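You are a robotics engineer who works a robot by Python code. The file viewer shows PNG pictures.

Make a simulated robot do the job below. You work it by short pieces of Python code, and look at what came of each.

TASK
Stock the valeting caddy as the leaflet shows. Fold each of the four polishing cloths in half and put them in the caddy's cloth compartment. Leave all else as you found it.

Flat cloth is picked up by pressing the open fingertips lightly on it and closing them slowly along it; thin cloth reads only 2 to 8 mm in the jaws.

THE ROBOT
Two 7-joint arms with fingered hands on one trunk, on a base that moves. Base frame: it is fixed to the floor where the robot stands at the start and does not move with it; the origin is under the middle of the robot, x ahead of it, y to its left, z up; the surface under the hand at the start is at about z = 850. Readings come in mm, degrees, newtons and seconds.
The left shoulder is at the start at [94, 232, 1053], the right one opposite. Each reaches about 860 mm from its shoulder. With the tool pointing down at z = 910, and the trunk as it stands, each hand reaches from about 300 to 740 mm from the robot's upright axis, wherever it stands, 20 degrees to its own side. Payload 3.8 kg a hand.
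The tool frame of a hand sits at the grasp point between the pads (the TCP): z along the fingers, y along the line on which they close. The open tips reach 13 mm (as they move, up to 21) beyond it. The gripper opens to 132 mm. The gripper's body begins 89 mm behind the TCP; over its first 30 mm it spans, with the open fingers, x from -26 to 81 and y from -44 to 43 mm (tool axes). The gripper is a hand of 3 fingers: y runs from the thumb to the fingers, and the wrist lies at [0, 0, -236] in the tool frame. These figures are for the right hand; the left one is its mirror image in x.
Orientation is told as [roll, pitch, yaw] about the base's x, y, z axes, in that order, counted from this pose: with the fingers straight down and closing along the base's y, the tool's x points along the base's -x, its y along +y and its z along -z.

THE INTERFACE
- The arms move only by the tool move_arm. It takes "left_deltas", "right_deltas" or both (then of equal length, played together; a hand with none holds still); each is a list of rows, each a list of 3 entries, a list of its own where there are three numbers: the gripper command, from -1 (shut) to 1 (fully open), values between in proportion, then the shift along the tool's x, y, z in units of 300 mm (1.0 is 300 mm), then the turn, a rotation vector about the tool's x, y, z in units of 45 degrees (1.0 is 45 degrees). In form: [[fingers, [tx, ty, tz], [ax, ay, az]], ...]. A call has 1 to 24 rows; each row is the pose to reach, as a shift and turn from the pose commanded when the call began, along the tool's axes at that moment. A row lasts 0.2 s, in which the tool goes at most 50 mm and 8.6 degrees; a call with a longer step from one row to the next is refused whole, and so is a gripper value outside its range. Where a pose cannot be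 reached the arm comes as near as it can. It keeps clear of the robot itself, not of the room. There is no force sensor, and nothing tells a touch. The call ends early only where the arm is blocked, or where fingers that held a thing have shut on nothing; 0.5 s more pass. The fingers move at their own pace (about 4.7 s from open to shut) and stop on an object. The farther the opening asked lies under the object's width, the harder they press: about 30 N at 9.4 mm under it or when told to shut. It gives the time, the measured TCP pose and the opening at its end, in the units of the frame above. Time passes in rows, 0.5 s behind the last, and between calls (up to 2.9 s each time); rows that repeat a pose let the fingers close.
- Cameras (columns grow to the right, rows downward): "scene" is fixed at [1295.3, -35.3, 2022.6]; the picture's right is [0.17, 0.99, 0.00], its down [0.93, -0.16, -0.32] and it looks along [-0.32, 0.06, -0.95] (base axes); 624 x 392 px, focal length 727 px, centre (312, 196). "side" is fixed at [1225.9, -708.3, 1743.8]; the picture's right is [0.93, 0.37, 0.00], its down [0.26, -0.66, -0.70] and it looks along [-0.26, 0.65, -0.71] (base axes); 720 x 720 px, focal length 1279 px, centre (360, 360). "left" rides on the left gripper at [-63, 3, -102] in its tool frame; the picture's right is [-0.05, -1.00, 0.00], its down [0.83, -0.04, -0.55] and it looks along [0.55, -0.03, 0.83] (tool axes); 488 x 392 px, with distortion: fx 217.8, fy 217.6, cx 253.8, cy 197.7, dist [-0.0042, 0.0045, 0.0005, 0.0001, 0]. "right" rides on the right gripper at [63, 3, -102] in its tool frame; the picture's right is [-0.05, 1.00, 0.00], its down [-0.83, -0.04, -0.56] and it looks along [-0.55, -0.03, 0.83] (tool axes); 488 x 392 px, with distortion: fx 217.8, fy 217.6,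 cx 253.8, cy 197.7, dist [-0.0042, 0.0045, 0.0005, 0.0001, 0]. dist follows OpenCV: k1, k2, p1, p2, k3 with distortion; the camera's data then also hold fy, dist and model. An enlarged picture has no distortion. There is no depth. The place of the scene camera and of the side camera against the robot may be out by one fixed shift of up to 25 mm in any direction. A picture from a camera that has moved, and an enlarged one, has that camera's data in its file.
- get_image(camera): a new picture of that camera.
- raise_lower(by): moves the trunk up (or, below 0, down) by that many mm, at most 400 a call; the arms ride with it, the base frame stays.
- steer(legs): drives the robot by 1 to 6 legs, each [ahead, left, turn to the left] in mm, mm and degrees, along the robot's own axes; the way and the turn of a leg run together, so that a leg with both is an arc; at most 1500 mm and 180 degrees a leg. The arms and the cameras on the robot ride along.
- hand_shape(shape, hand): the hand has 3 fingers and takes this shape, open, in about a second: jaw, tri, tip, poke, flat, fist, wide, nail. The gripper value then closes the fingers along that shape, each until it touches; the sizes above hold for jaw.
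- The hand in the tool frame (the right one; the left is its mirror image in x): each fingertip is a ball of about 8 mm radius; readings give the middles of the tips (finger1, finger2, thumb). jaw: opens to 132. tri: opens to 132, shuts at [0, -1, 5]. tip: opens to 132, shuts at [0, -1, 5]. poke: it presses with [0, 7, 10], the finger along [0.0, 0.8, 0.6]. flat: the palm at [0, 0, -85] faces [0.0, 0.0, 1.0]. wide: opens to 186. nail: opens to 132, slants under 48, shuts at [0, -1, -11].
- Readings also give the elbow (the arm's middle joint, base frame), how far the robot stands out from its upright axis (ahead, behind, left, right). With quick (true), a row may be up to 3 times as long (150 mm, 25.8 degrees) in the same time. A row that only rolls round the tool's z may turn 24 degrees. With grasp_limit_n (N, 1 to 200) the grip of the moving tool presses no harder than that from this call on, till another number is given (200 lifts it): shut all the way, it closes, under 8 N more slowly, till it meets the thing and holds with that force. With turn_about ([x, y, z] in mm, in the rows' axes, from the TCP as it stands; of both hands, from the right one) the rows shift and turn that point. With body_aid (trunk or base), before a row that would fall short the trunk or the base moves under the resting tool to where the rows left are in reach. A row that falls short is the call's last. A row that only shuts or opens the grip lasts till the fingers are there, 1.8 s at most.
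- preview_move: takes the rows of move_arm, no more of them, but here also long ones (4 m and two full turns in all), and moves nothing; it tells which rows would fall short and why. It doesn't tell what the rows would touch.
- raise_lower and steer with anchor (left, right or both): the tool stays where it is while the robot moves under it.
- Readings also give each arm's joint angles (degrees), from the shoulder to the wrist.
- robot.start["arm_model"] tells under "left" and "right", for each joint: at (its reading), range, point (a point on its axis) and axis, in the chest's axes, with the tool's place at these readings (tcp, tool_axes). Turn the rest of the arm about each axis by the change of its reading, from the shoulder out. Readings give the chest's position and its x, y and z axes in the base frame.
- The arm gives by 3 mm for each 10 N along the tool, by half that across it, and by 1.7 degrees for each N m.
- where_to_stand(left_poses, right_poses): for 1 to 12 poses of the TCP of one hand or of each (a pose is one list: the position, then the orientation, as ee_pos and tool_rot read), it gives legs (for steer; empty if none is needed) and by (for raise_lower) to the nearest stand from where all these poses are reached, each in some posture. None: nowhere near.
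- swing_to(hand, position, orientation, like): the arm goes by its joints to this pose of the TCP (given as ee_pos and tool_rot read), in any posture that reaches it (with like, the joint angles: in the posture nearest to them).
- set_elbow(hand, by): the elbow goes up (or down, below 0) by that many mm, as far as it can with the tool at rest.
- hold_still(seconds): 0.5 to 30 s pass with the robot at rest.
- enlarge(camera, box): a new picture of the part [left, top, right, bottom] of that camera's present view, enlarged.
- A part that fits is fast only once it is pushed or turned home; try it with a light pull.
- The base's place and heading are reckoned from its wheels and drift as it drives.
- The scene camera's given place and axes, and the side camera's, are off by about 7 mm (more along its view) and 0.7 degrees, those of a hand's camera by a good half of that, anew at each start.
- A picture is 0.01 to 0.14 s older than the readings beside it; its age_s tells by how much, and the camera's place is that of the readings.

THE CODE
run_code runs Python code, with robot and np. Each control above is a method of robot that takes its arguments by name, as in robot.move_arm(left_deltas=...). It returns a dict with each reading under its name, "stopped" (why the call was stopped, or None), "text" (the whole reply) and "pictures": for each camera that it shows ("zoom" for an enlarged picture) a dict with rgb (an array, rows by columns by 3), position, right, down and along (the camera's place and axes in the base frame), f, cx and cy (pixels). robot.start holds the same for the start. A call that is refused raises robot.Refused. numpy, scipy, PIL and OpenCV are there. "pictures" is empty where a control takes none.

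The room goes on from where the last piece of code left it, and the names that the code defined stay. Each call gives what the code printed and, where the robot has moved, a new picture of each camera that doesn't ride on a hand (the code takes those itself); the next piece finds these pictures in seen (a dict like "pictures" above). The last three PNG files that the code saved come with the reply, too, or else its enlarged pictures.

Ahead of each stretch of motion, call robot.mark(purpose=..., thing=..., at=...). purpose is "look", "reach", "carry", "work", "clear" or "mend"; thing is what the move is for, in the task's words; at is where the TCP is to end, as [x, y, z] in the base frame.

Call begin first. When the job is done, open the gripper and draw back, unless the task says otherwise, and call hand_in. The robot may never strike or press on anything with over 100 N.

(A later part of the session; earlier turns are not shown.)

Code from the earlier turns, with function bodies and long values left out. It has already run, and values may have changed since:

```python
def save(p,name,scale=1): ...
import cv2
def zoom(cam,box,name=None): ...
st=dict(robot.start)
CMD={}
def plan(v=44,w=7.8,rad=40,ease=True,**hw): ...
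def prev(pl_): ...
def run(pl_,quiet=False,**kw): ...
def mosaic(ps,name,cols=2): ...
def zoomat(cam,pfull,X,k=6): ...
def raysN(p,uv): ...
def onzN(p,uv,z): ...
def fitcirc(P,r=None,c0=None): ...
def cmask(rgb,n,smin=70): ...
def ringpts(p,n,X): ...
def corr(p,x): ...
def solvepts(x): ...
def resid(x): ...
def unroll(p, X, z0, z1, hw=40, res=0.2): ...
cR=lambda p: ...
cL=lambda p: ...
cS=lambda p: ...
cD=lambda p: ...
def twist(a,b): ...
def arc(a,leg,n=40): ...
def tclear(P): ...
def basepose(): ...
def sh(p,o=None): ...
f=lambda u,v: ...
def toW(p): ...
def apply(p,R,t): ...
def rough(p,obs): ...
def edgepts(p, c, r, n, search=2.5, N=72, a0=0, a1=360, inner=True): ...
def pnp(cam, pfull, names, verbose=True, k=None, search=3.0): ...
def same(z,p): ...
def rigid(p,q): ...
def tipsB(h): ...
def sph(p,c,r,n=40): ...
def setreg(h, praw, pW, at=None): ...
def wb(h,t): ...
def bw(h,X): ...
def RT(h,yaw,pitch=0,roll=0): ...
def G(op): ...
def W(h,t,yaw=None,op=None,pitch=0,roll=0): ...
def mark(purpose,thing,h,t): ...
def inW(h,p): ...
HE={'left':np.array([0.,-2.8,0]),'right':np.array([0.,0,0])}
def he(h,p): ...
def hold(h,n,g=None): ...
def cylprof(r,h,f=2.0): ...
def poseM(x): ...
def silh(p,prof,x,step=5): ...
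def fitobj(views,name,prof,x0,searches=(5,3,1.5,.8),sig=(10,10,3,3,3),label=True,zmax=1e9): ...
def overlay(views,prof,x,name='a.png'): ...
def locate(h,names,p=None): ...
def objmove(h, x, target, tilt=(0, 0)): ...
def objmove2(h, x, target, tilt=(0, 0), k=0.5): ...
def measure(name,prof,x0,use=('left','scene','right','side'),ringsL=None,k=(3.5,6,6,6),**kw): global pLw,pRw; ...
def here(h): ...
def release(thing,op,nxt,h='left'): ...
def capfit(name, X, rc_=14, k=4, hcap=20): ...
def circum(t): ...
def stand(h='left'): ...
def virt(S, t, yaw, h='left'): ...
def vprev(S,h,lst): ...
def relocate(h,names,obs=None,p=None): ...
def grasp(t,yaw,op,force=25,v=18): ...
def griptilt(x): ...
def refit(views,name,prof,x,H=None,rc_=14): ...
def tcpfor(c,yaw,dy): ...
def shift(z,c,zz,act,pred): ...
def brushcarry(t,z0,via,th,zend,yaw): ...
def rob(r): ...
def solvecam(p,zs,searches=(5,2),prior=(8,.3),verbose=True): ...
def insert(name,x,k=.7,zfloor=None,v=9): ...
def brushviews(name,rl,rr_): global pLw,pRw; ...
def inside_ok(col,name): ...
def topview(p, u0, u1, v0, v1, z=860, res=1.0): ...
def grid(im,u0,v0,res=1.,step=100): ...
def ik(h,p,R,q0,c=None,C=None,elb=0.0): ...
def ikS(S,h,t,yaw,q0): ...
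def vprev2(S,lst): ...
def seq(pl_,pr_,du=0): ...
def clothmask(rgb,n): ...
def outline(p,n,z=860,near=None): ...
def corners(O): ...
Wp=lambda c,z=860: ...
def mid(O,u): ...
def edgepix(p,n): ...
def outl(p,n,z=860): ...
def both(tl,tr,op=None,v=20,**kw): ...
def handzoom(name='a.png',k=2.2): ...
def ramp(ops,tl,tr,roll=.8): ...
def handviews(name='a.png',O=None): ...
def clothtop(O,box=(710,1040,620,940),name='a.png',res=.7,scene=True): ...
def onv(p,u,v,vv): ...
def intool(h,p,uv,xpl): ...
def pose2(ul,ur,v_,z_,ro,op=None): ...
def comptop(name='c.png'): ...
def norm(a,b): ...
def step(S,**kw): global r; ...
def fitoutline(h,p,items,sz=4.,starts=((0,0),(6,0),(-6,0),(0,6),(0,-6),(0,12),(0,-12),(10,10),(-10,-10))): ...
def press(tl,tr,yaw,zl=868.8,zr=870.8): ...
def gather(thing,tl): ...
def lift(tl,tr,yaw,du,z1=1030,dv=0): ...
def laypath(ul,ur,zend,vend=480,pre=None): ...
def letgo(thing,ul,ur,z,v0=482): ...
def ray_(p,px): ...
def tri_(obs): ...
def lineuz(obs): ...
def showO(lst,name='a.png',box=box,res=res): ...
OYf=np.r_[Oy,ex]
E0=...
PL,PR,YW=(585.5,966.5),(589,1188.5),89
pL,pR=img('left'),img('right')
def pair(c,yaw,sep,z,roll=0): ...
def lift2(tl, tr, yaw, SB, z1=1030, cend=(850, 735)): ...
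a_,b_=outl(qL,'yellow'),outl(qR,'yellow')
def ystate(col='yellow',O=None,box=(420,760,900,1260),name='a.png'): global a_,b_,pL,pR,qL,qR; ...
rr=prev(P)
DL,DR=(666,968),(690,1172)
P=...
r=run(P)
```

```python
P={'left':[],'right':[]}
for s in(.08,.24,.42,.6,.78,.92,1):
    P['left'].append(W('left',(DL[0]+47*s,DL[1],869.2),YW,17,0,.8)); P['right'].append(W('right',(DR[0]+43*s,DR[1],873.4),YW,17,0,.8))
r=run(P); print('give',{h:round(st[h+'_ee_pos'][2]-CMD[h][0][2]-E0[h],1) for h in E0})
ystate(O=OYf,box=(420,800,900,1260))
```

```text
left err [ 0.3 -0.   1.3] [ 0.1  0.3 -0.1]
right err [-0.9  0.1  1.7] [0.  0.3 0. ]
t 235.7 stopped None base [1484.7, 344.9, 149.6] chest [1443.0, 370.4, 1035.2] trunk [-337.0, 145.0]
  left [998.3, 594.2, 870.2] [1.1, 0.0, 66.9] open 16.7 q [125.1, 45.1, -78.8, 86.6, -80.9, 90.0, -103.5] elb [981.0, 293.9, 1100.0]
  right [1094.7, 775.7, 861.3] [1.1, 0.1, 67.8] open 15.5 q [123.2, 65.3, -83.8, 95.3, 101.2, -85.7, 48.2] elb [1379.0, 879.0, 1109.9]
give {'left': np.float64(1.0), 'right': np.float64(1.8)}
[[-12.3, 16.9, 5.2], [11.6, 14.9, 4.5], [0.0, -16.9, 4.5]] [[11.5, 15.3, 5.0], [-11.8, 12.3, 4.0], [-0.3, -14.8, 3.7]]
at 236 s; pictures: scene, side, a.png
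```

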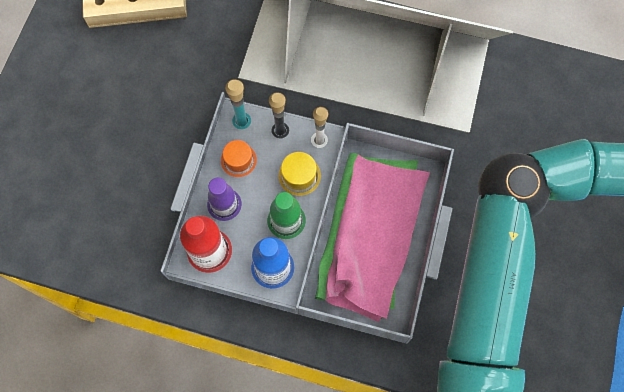

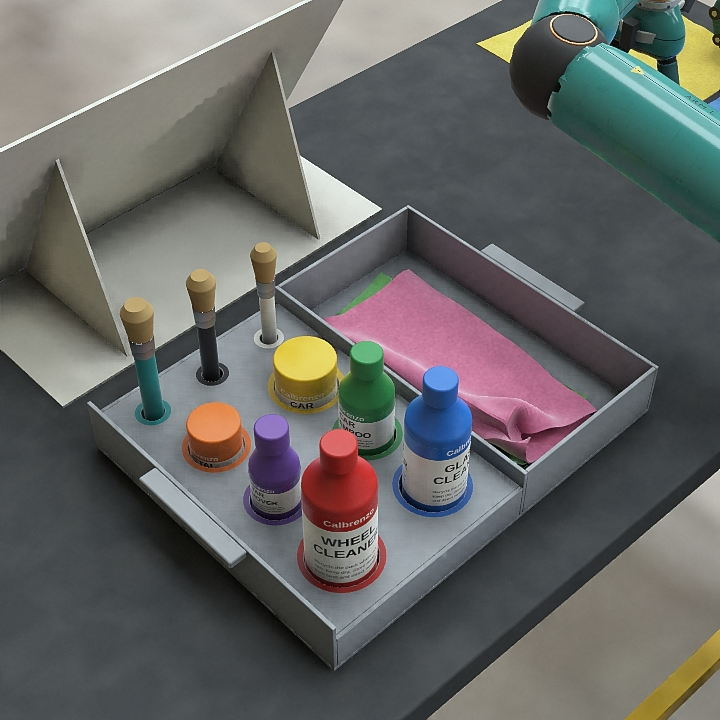

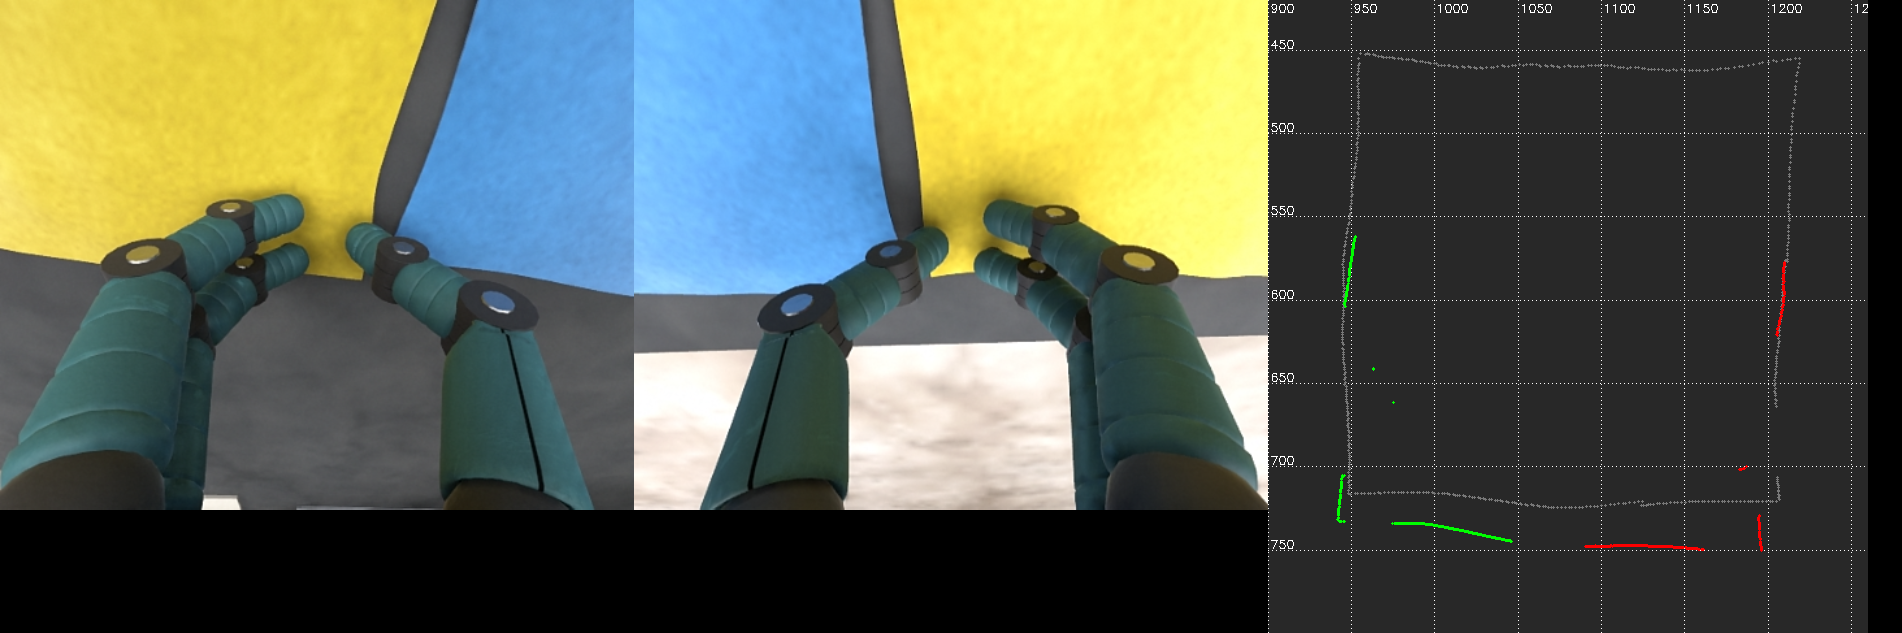

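```python
PL,PR,YW=(602.5,968),(619.5,1185),85.6
mark('reach','yellow polishing cloth','left',(*PL,870))
P=plan(left=[W('left',(712,968,893),89,24,0,.8),W('left',(*PL,897),YW,42,0,.8)],right=[W('right',(732,1173,896),89,24,0,.8),W('right',(*PR,899),YW,42,0,.8)],v=26,rad=20)
rr=prev(P); r=run(P); E0={h:st[h+'_ee_pos'][2]-CMD[h][0][2] for h in('left','right')}; print(E0)
ystate(O=OYf,box=(420,800,900,1260))
for O_ in(a_,b_): print(corners(O_).round(1))
```

```text
7 rows; every row is in reach
left fingertips at the last pose, as now bent (base frame): [[886.0, 654.0, 892.0], [877.0, 632.0, 892.0], [911.0, 628.0, 893.0]]
right fingertips at the last pose, as now bent (base frame): [[975.0, 825.0, 880.0], [989.0, 845.0, 881.0], [1008.0, 822.0, 881.0]]
left err [ 0.   0.1 -0.2] [-0.2 -0.  -0.1]
right err [-0.4 -0.3 -0. ] [-0.2 -0.2  0. ]
t 237.5 stopped None base [1484.7, 344.9, 149.6] chest [1443.2, 370.1, 1037.5] trunk [-337.0, 145.0]
  left [895.6, 635.7, 896.5] [0.7, 0.2, 63.5] open 42.2 q [127.5, 32.4, -79.0, 47.0, -82.2, 95.0, -133.2] elb [1011.2, 360.1, 1100.9]
  right [994.1, 828.5, 885.2] [0.5, 0.1, 64.4] open 42.5 q [125.0, 46.9, -83.3, 54.1, 101.0, -92.1, 29.5] elb [1295.0, 819.0, 1101.8]
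{'left': np.float64(-0.22385605409999698), 'right': np.float64(-0.02800360148296477)}
[[-11.0, 28.7, 5.0], [12.0, 29.5, 5.5], [0.4, -29.9, 4.0]] [[12.2, 28.5, 5.1], [-11.6, 29.3, 5.2], [0.1, -30.3, 4.4]]
[[ 470.7  965.3]
 [ 486.1 1049.6]
 [ 735.9 1006.9]
 [ 730.8  941.4]]
[[ 491.6 1131.4]
 [ 496.  1224.7]
 [ 756.  1194.7]
 [ 752.5 1119.1]]
at 237 s; pictures: scene, side, a.png
```

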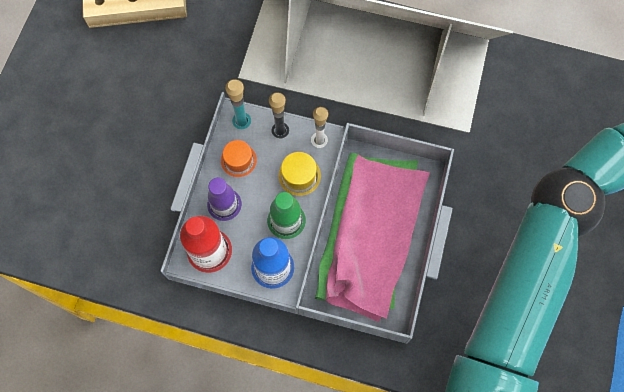

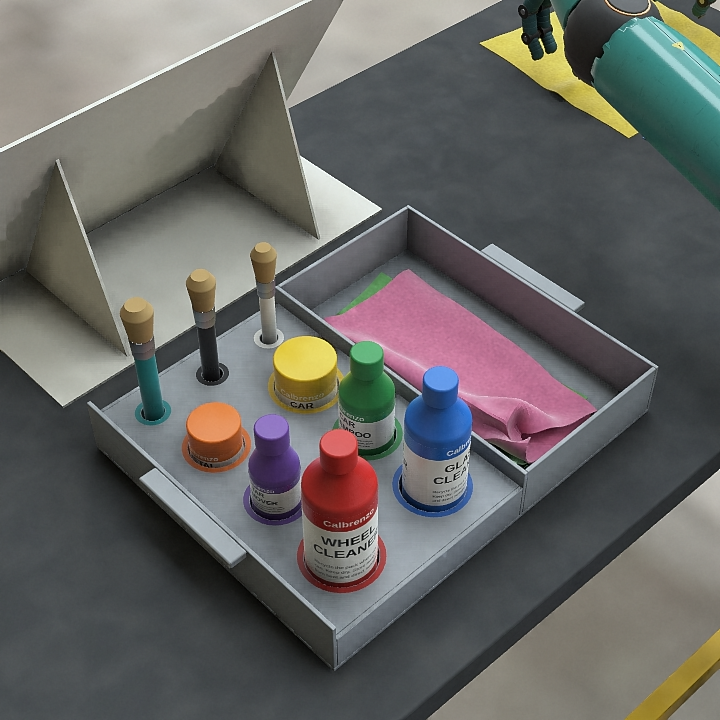

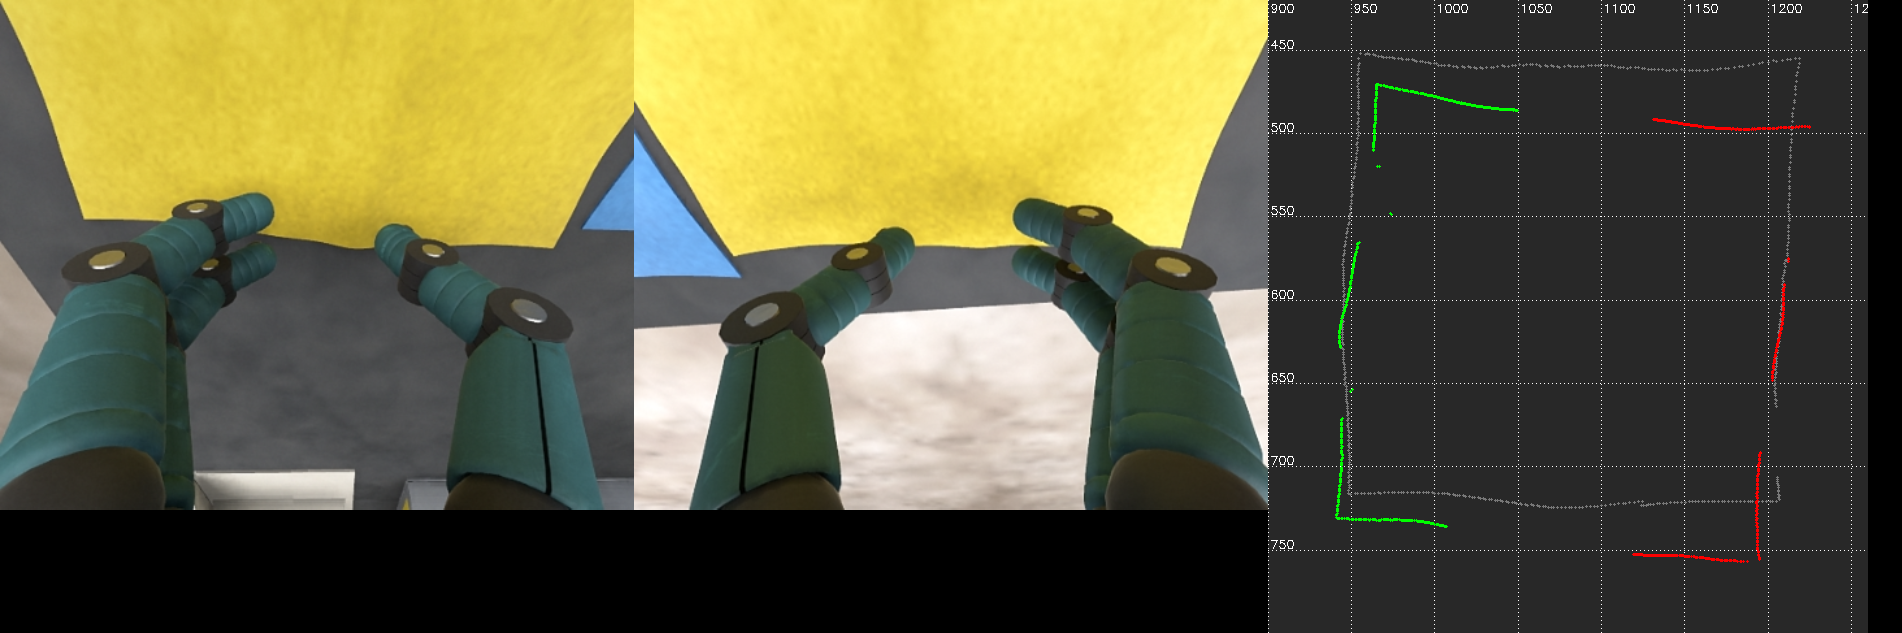

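```python
PL,PR,YW=(602.5,970),(623.5,1184),84.4
OYg=np.r_[a_,b_]; C0=[corners(a_)[[0,3]],corners(b_)[[1,2]]]
press(PL,PR,YW,zl=869.0,zr=872.6); print(st['left_fingertips'],st['right_fingertips'])
robot.mark(purpose='work',thing='fold the yellow polishing cloth',at=wb('left',(*PL,870)).round(1).tolist())
def close_to(op,dz=0,n=2,**kw): return run({h:[(CMD[h][0]-[0,0,dz],CMD[h][1],G(op))]*n for h in('left','right')},**kw)
close_to(24,n=1)
ystate(O=OYg,box=(420,800,900,1260))
for O_ in(a_,b_): print(corners(O_).round(1))
```

```text
left err [0.4 0.2 3. ] [-0.   0.4  0.3]
right err [ 0.4 -0.5  2.4] [-0.1  0.   0.1]
t 238.7 stopped None base [1484.7, 344.9, 149.6] chest [1443.6, 369.7, 1037.4] trunk [-337.0, 145.0]
  left [896.7, 637.7, 871.7] [1.1, 0.2, 62.7] open 42.2 q [125.3, 32.3, -79.5, 48.7, -83.2, 92.5, -133.0] elb [1009.1, 359.0, 1087.8]
  right [998.2, 825.9, 861.2] [0.8, 0.1, 63.3] open 42.5 q [122.6, 48.0, -83.2, 57.7, 99.9, -89.5, 32.5] elb [1300.0, 826.9, 1091.0]
give {'left': np.float64(3.2), 'right': np.float64(2.4)} [602.7 970.3 872. ] [ 624.  1183.7  875. ]
[[-11.0, 28.7, 5.0], [12.0, 29.5, 5.5], [0.4, -29.9, 4.0]] [[12.2, 28.5, 5.1], [-11.6, 29.3, 5.2], [0.1, -30.3, 4.4]]
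left err [0.6 0.5 1.3] [0.  0.1 0. ]
right err [ 0.8 -0.3  0.1] [-0.  -0.1  0.2]
t 240.2 stopped None base [1484.7, 344.9, 149.6] chest [1443.4, 370.0, 1037.3] trunk [-337.0, 145.0]
  left [896.9, 638.0, 870.0] [0.9, 0.0, 62.4] open 15.5 q [125.2, 32.5, -79.4, 48.9, -83.2, 92.3, -133.2] elb [1008.1, 358.0, 1087.0]
  right [998.6, 826.1, 858.9] [0.7, 0.0, 63.4] open 16.4 q [122.4, 47.9, -83.3, 57.8, 99.8, -89.4, 32.5] elb [1299.9, 827.0, 1090.2]
[[-12.0, 8.7, 1.5], [11.5, 9.9, 2.4], [0.2, -6.5, 0.1]] [[12.6, 11.0, 3.1], [-12.5, 12.5, 3.1], [0.2, -9.0, -0.8]]
[[ 473.5  964.9]
 [ 485.4 1013.9]
 [ 716.5 1003.3]
 [ 702.   935.5]]
[[ 504.2 1161.5]
 [ 506.3 1227. ]
 [ 739.5 1189.1]
 [ 735.6 1123.2]]
at 240 s; pictures: scene, side, a.png
```

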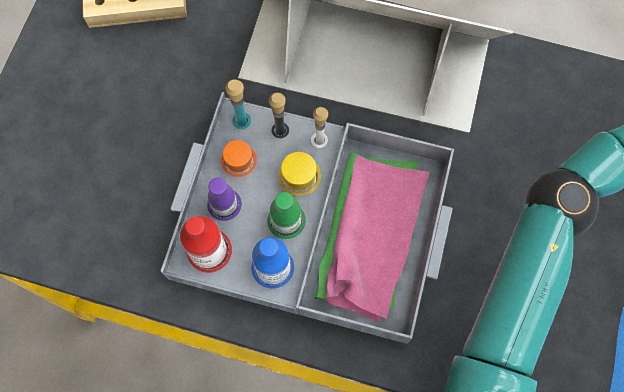

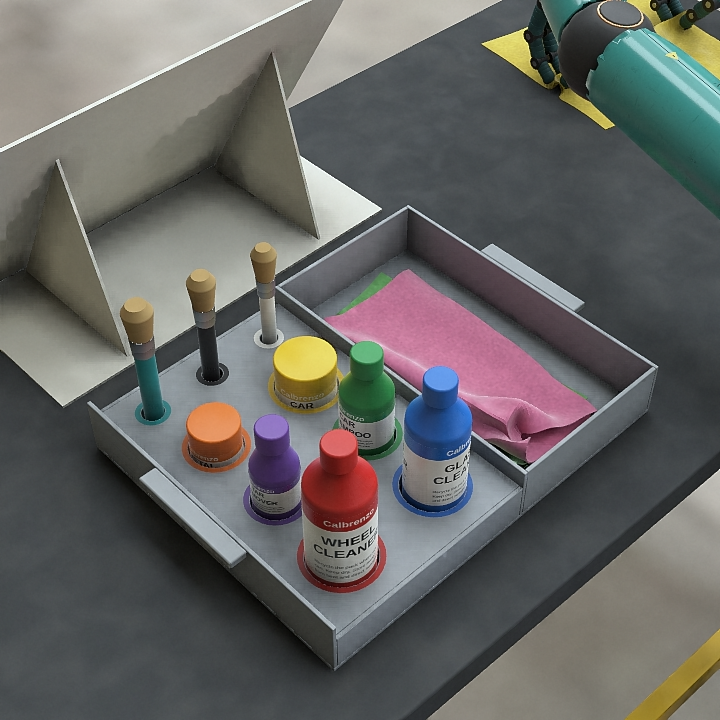

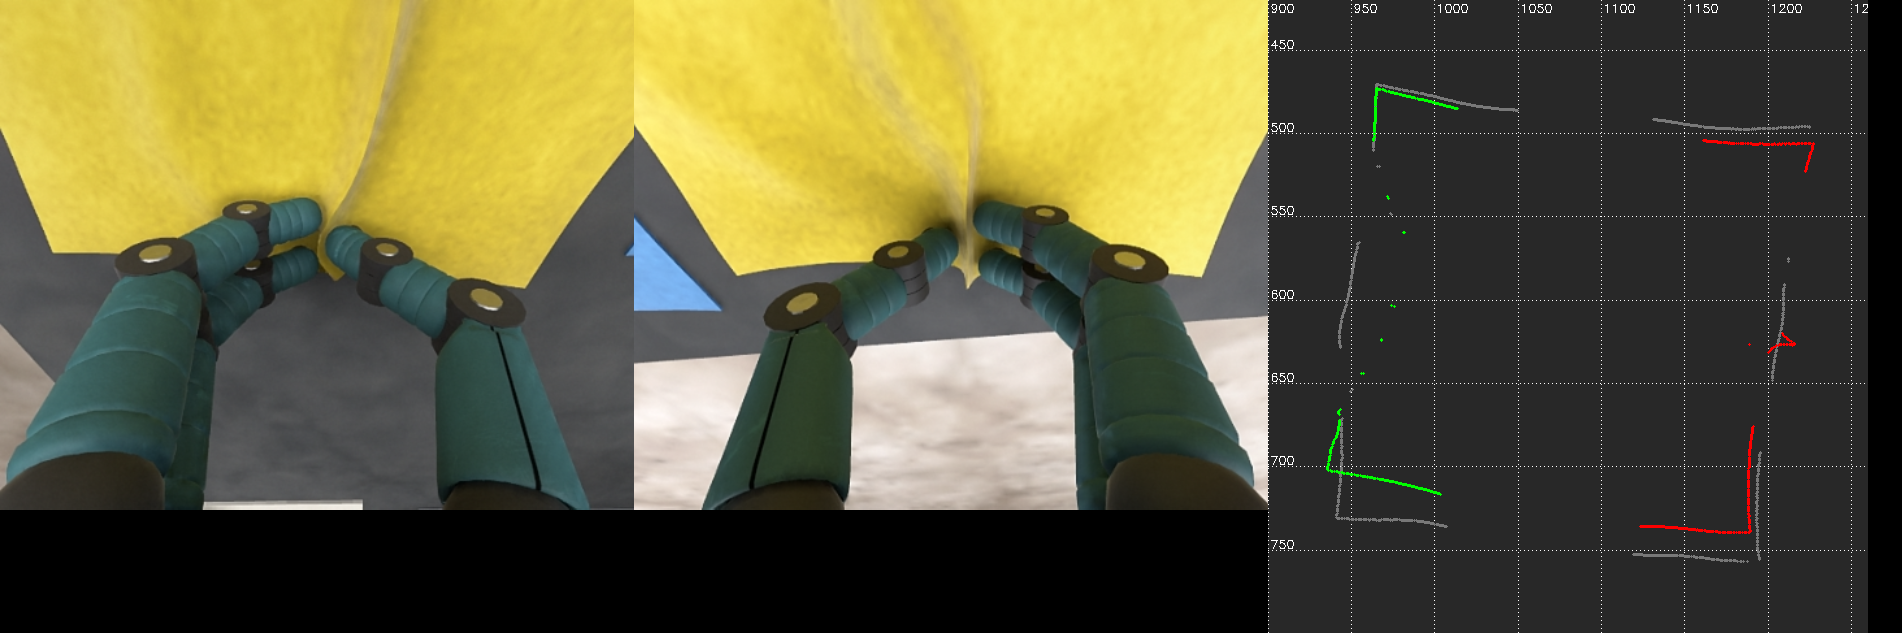

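```python
mark('mend','even out the left pinch on the yellow polishing cloth','left',(589.5,971,870))
P={'left':[W('left',(*PL,875),YW,32,0,.3),W('left',(PL[0]-1,PL[1],878),YW,32,0,0),W('left',(PL[0]-5,PL[1]+.5,879),YW,32,0,-.4),W('left',(PL[0]-11,PL[1]+1,879),YW,32,0,-.8),W('left',(PL[0]-13,PL[1]+1.3,878),YW,32,0,-.8)]}
r=run(P)
ystate(O=OYg,box=(420,800,900,1260))
for O_ in(a_,b_): print(corners(O_).round(1))
zd=cD(zoom('side',[470,10,650,140])); save(zd,'b.png')
```

```text
left err [ 0.4  0.2 -0.1] [ 0.3 -0.1  0.1]
t 241.8 stopped None base [1484.7, 344.9, 149.6] chest [1443.3, 370.1, 1037.3] trunk [-337.0, 145.0]
  left [885.2, 643.8, 877.6] [-0.7, -0.3, 62.5] open 31.6 q [126.5, 27.3, -79.2, 36.1, -82.4, 94.8, -140.5] elb [1024.9, 383.0, 1086.9]
  right [998.0, 825.8, 860.0] [0.7, 0.0, 63.4] open 14.3 q [122.5, 47.9, -83.2, 57.7, 99.9, -89.5, 32.5] elb [1300.0, 826.0, 1091.1]
[[-11.9, 23.3, 4.5], [11.2, 23.7, 5.0], [0.5, -25.2, 4.0]] [[12.4, 12.8, 4.3], [-12.1, 14.9, 3.4], [0.1, -11.6, 3.4]]
[[ 473.4  964.9]
 [ 490.4 1047.2]
 [ 715.8 1000.7]
 [ 702.4  935.1]]
[[ 504.1 1160.5]
 [ 506.8 1227.1]
 [ 739.4 1188.8]
 [ 735.5 1122.7]]
at 242 s; pictures: scene, side, a.png, b.png
```

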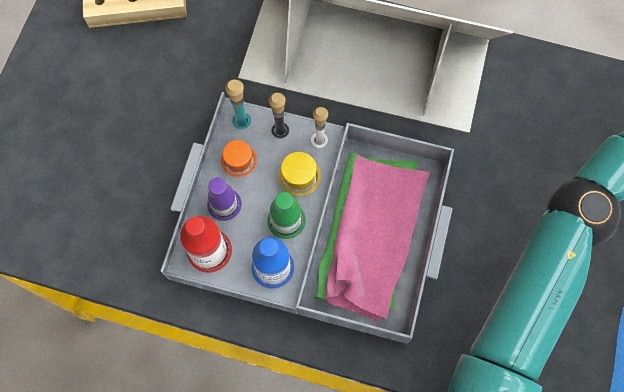

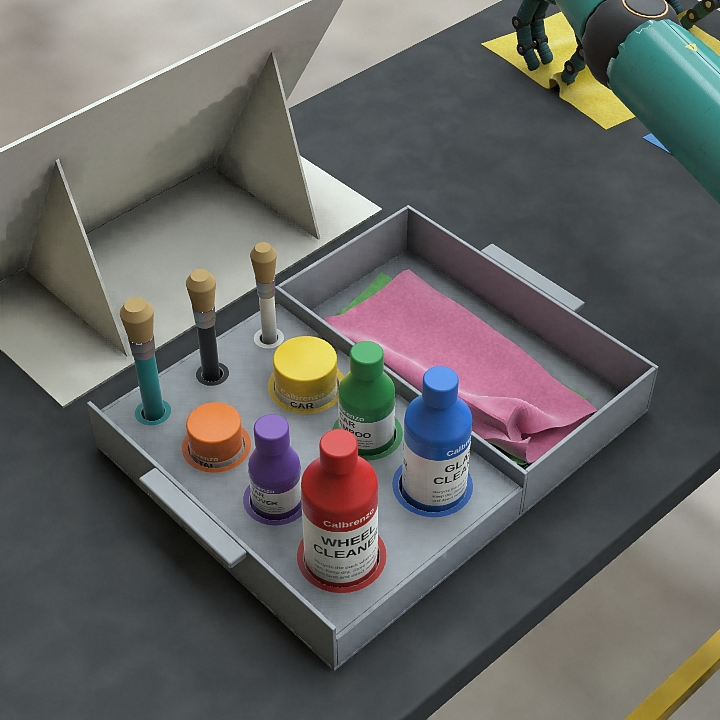

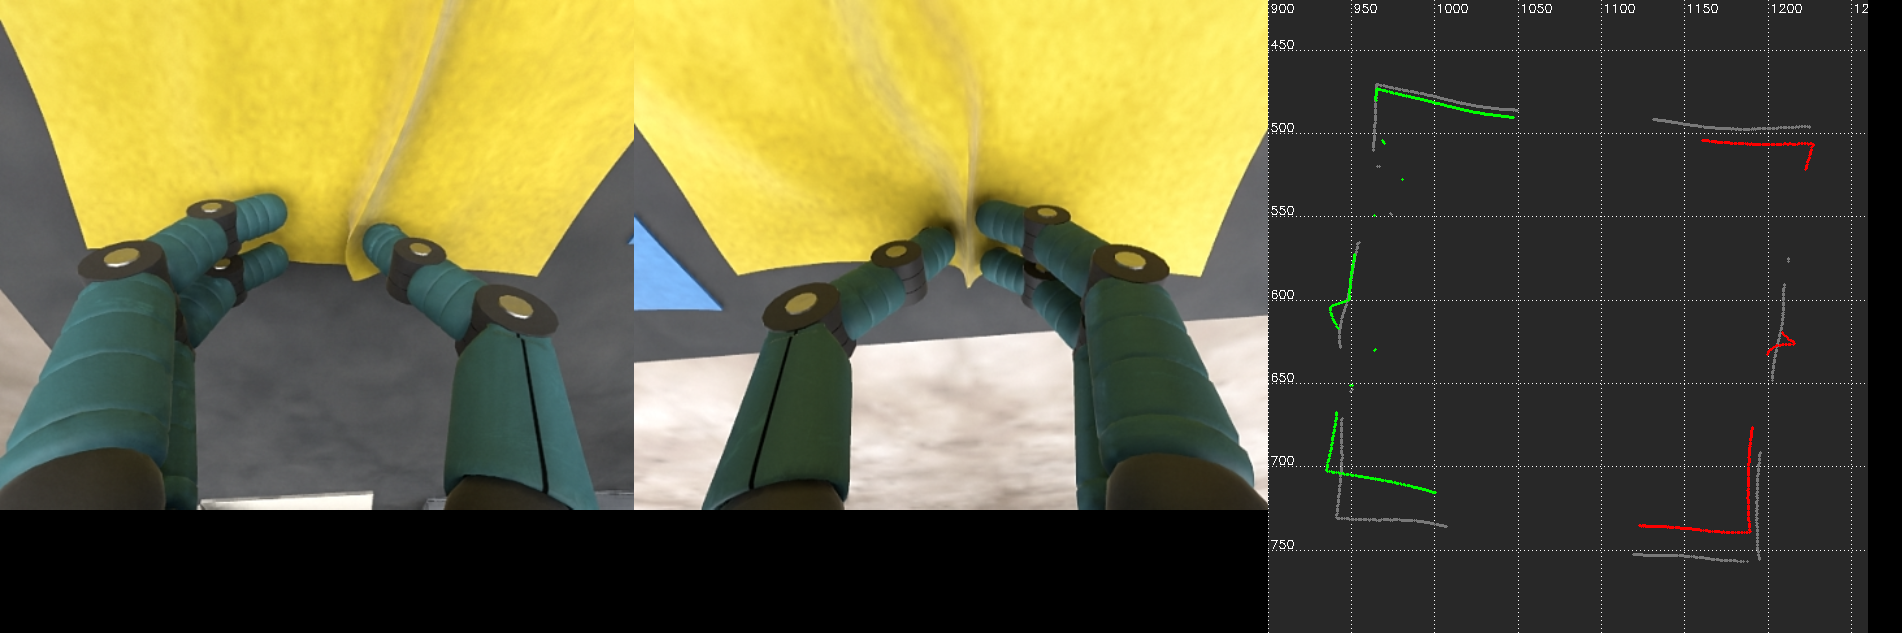

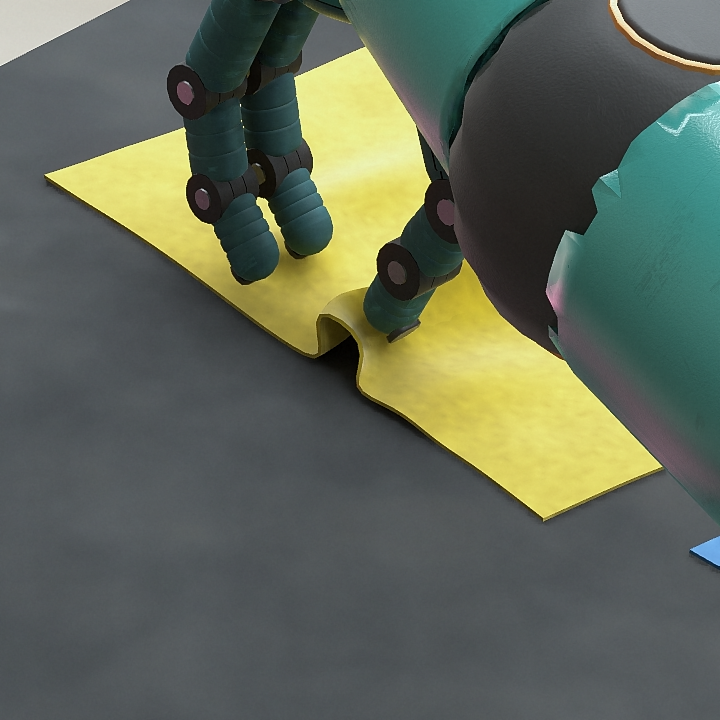

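```python
PL=(590,971.3)
r=run({'left':[W('left',(*PL,873),YW,32,0,-.8),W('left',(*PL,869.3),YW,32,0,-.8)]}); print('give',round(st['left_ee_pos'][2]-CMD['left'][0][2]-E0['left'],1))
robot.mark(purpose='work',thing='fold the yellow polishing cloth',at=wb('left',(*PL,870)).round(1).tolist())
r=run({h:[(CMD[h][0]-[0,0,dz],CMD[h][1],-1.) for dz in(0,.8)] for h in('left','right')},grasp_limit_n=20)
ystate(O=OYg,box=(420,800,900,1260))
for O_ in(a_,b_): print(corners(O_).round(1))
zd=cD(zoom('side',[470,10,650,140])); save(zd,'b.png')
```

```text
left err [-0.2  0.5  3. ] [0.4 0.3 0.1]
t 242.7 stopped None base [1484.7, 344.9, 149.6] chest [1443.5, 369.8, 1037.4] trunk [-337.0, 145.0]
  left [885.0, 643.9, 872.0] [-0.4, -0.2, 62.5] open 31.9 q [125.9, 27.7, -79.3, 37.3, -82.7, 94.0, -139.8] elb [1022.9, 380.9, 1085.0]
  right [998.1, 825.7, 860.1] [0.7, 0.0, 63.4] open 14.3 q [122.5, 47.9, -83.2, 57.7, 99.9, -89.5, 32.5] elb [1299.9, 826.1, 1089.8]
give 3.2
left err [-0.   0.   1.5] [0.4 0.  0. ]
right err [ 0.3 -0.6  0.5] [-0.1 -0.   0.2]
t 245.0 stopped None base [1484.7, 345.0, 149.6] chest [1443.3, 370.1, 1037.3] trunk [-337.0, 145.0]
  left [885.2, 643.4, 869.7] [-0.6, -0.3, 62.4] open 2.5 q [125.7, 27.8, -79.3, 37.5, -82.6, 93.9, -139.8] elb [1022.0, 380.1, 1084.1]
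  right [998.1, 825.8, 858.5] [0.7, 0.1, 63.4] open 7.8 q [122.4, 48.0, -83.2, 57.9, 99.8, -89.3, 32.6] elb [1299.9, 827.1, 1090.1]
[[-12.5, 5.1, 3.0], [11.7, 9.1, 0.9], [-0.5, 5.6, -1.1]] [[12.0, 8.2, 3.6], [-12.4, 7.3, 2.5], [-0.5, -5.7, 1.1]]
[[ 475.5  973.2]
 [ 498.4 1047.8]
 [ 702.7 1011. ]
 [ 678.4  930.6]]
[[ 515.4 1135.2]
 [ 530.8 1215.8]
 [ 728.8 1181.7]
 [ 723.9 1110.2]]
at 245 s; pictures: scene, side, a.png, b.png
```

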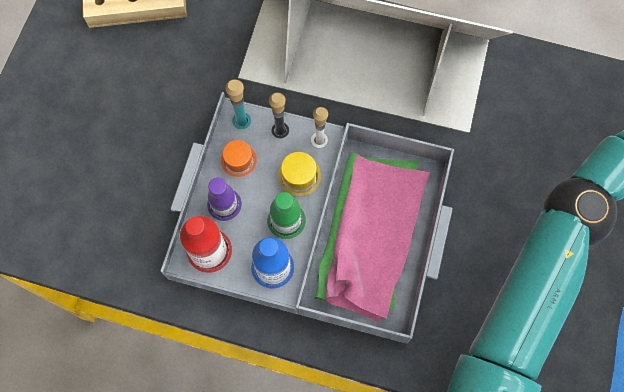

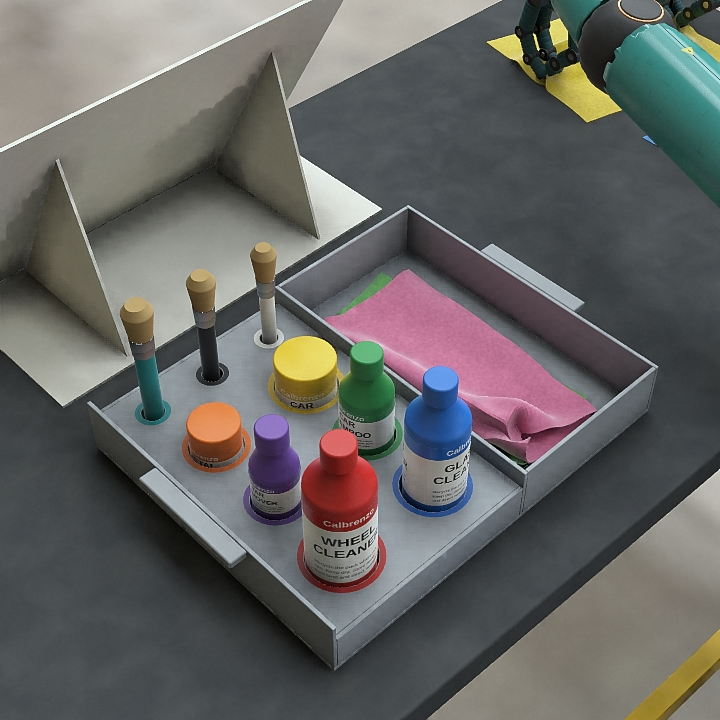

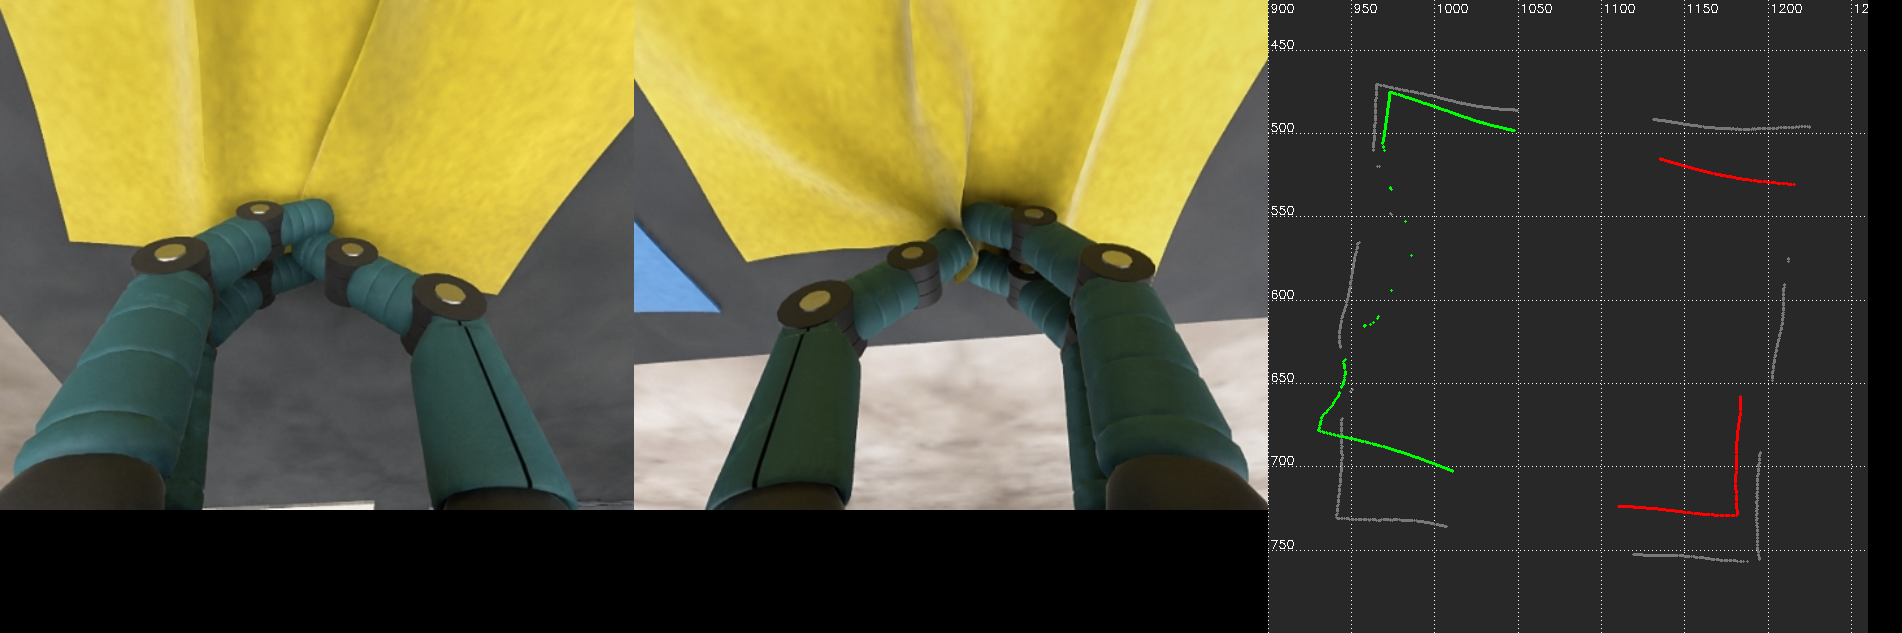

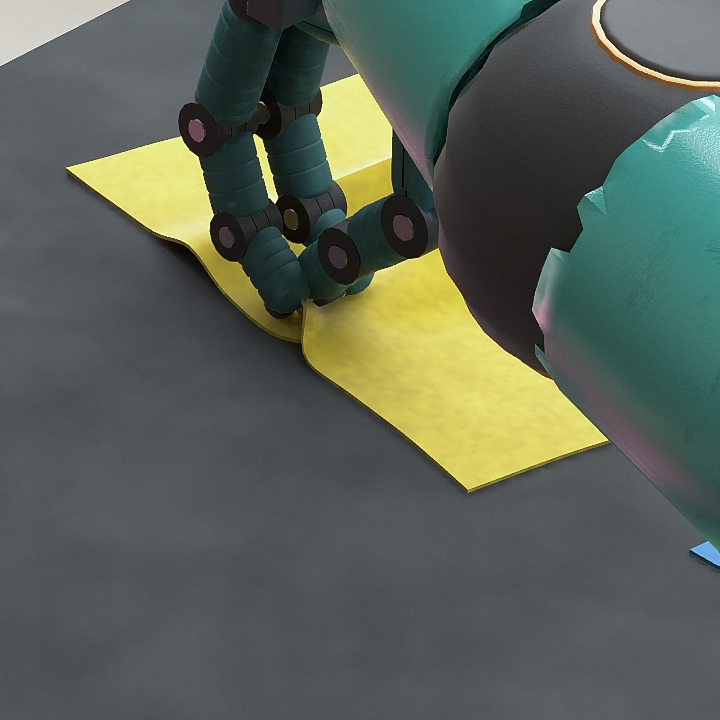

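```python
r=run({'left':[W('left',(*PL,z_),YW,0,0,-.8) for z_ in(876,884,892,897)]})
ystate(O=OYg,box=(420,800,900,1260))
for O_ in(a_,b_): print(corners(O_).round(1))
zd=cD(zoom('side',[470,10,650,140])); save(zd,'b.png')
```

```text
left err [ 0.6 -0.2 -0.3] [ 0.2 -0.   0.1]
t 246.3 stopped None base [1484.7, 344.9, 149.6] chest [1443.2, 370.0, 1037.3] trunk [-337.0, 145.0]
  left [885.8, 643.2, 896.4] [-0.7, -0.2, 62.5] open 0.0 q [128.1, 27.3, -78.9, 35.0, -82.1, 96.5, -140.9] elb [1027.0, 383.8, 1097.0]
  right [998.1, 825.8, 858.4] [0.7, 0.1, 63.4] open 7.8 q [122.4, 48.0, -83.2, 57.9, 99.8, -89.3, 32.6] elb [1299.9, 827.1, 1090.1]
[[-11.9, 3.1, 3.9], [12.2, 8.0, 2.8], [-0.3, 6.2, 0.2]] [[12.0, 8.2, 3.6], [-12.4, 7.3, 2.5], [-0.5, -5.7, 1.1]]
[[ 476.1  974.1]
 [ 500.1 1055.7]
 [ 712.9 1037.4]
 [ 678.4  930.1]]
[[ 515.2 1136. ]
 [ 530.6 1217.2]
 [ 729.  1181.7]
 [ 724.  1110.2]]
at 246 s; pictures: scene, side, a.png, b.png
```

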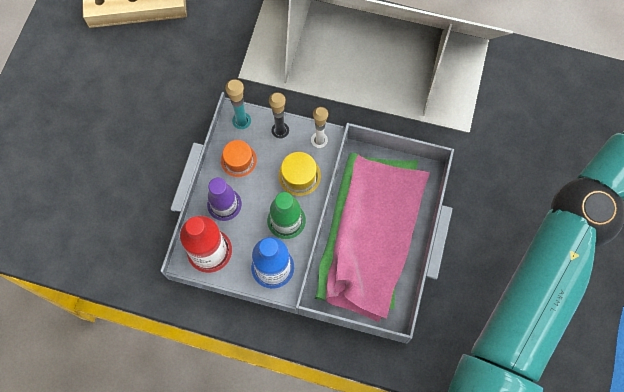

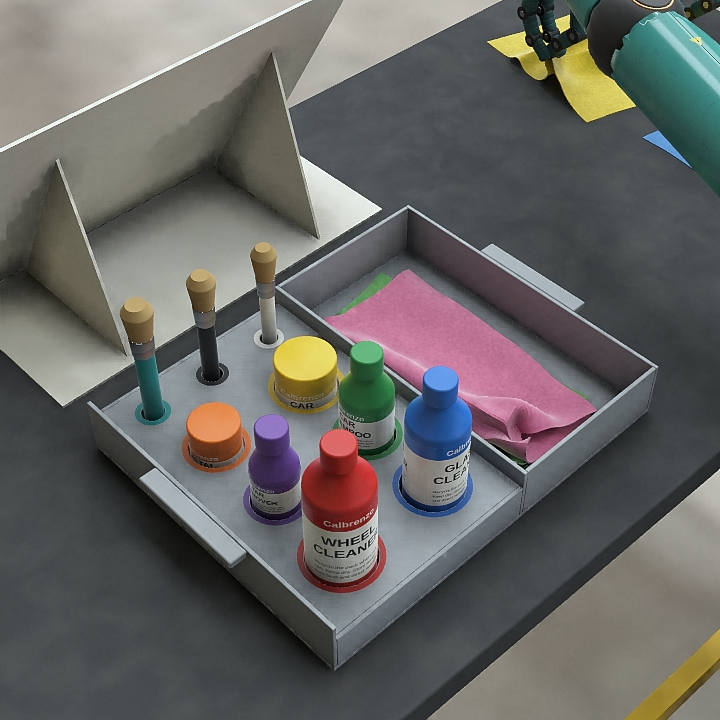

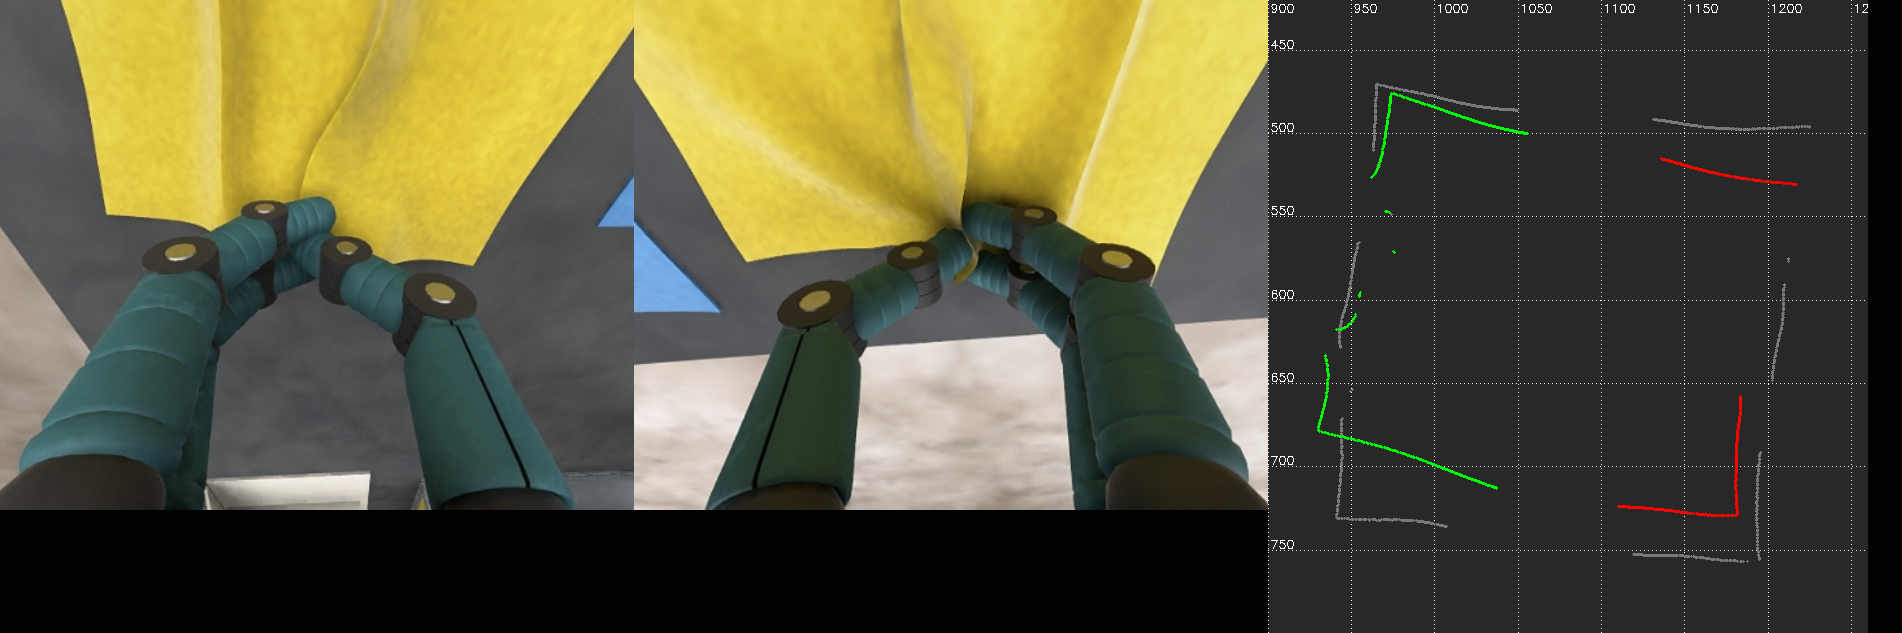

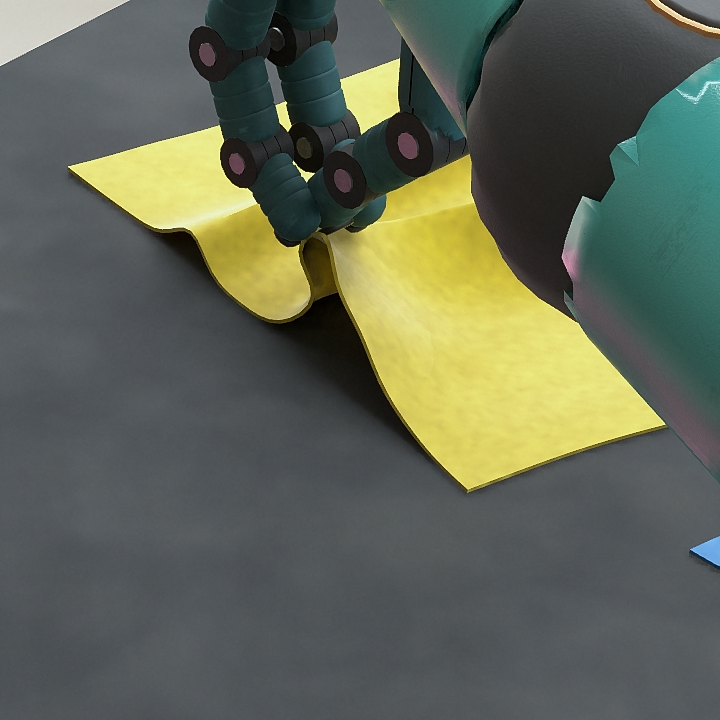

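```python
zl=zoom('left',[140,340,488,392]); zl2=zoom('left',[150,300,350,392]); 
s1=cS(zoom('scene',[400,10,520,180]))
mosaic([cv2.resize(zl2['rgb'],None,fx=2,fy=2),cv2.resize(pL['rgb'],None,fx=2,fy=2),cv2.resize(s1['rgb'],None,fx=1.5,fy=1.5)],'a.png',2)
print(HE)
```

```text
{'left': array([ 1. , -2.8,  0. ]), 'right': array([ 0.8, -1. ,  0.5])}
at 246 s; pictures: a.png
```

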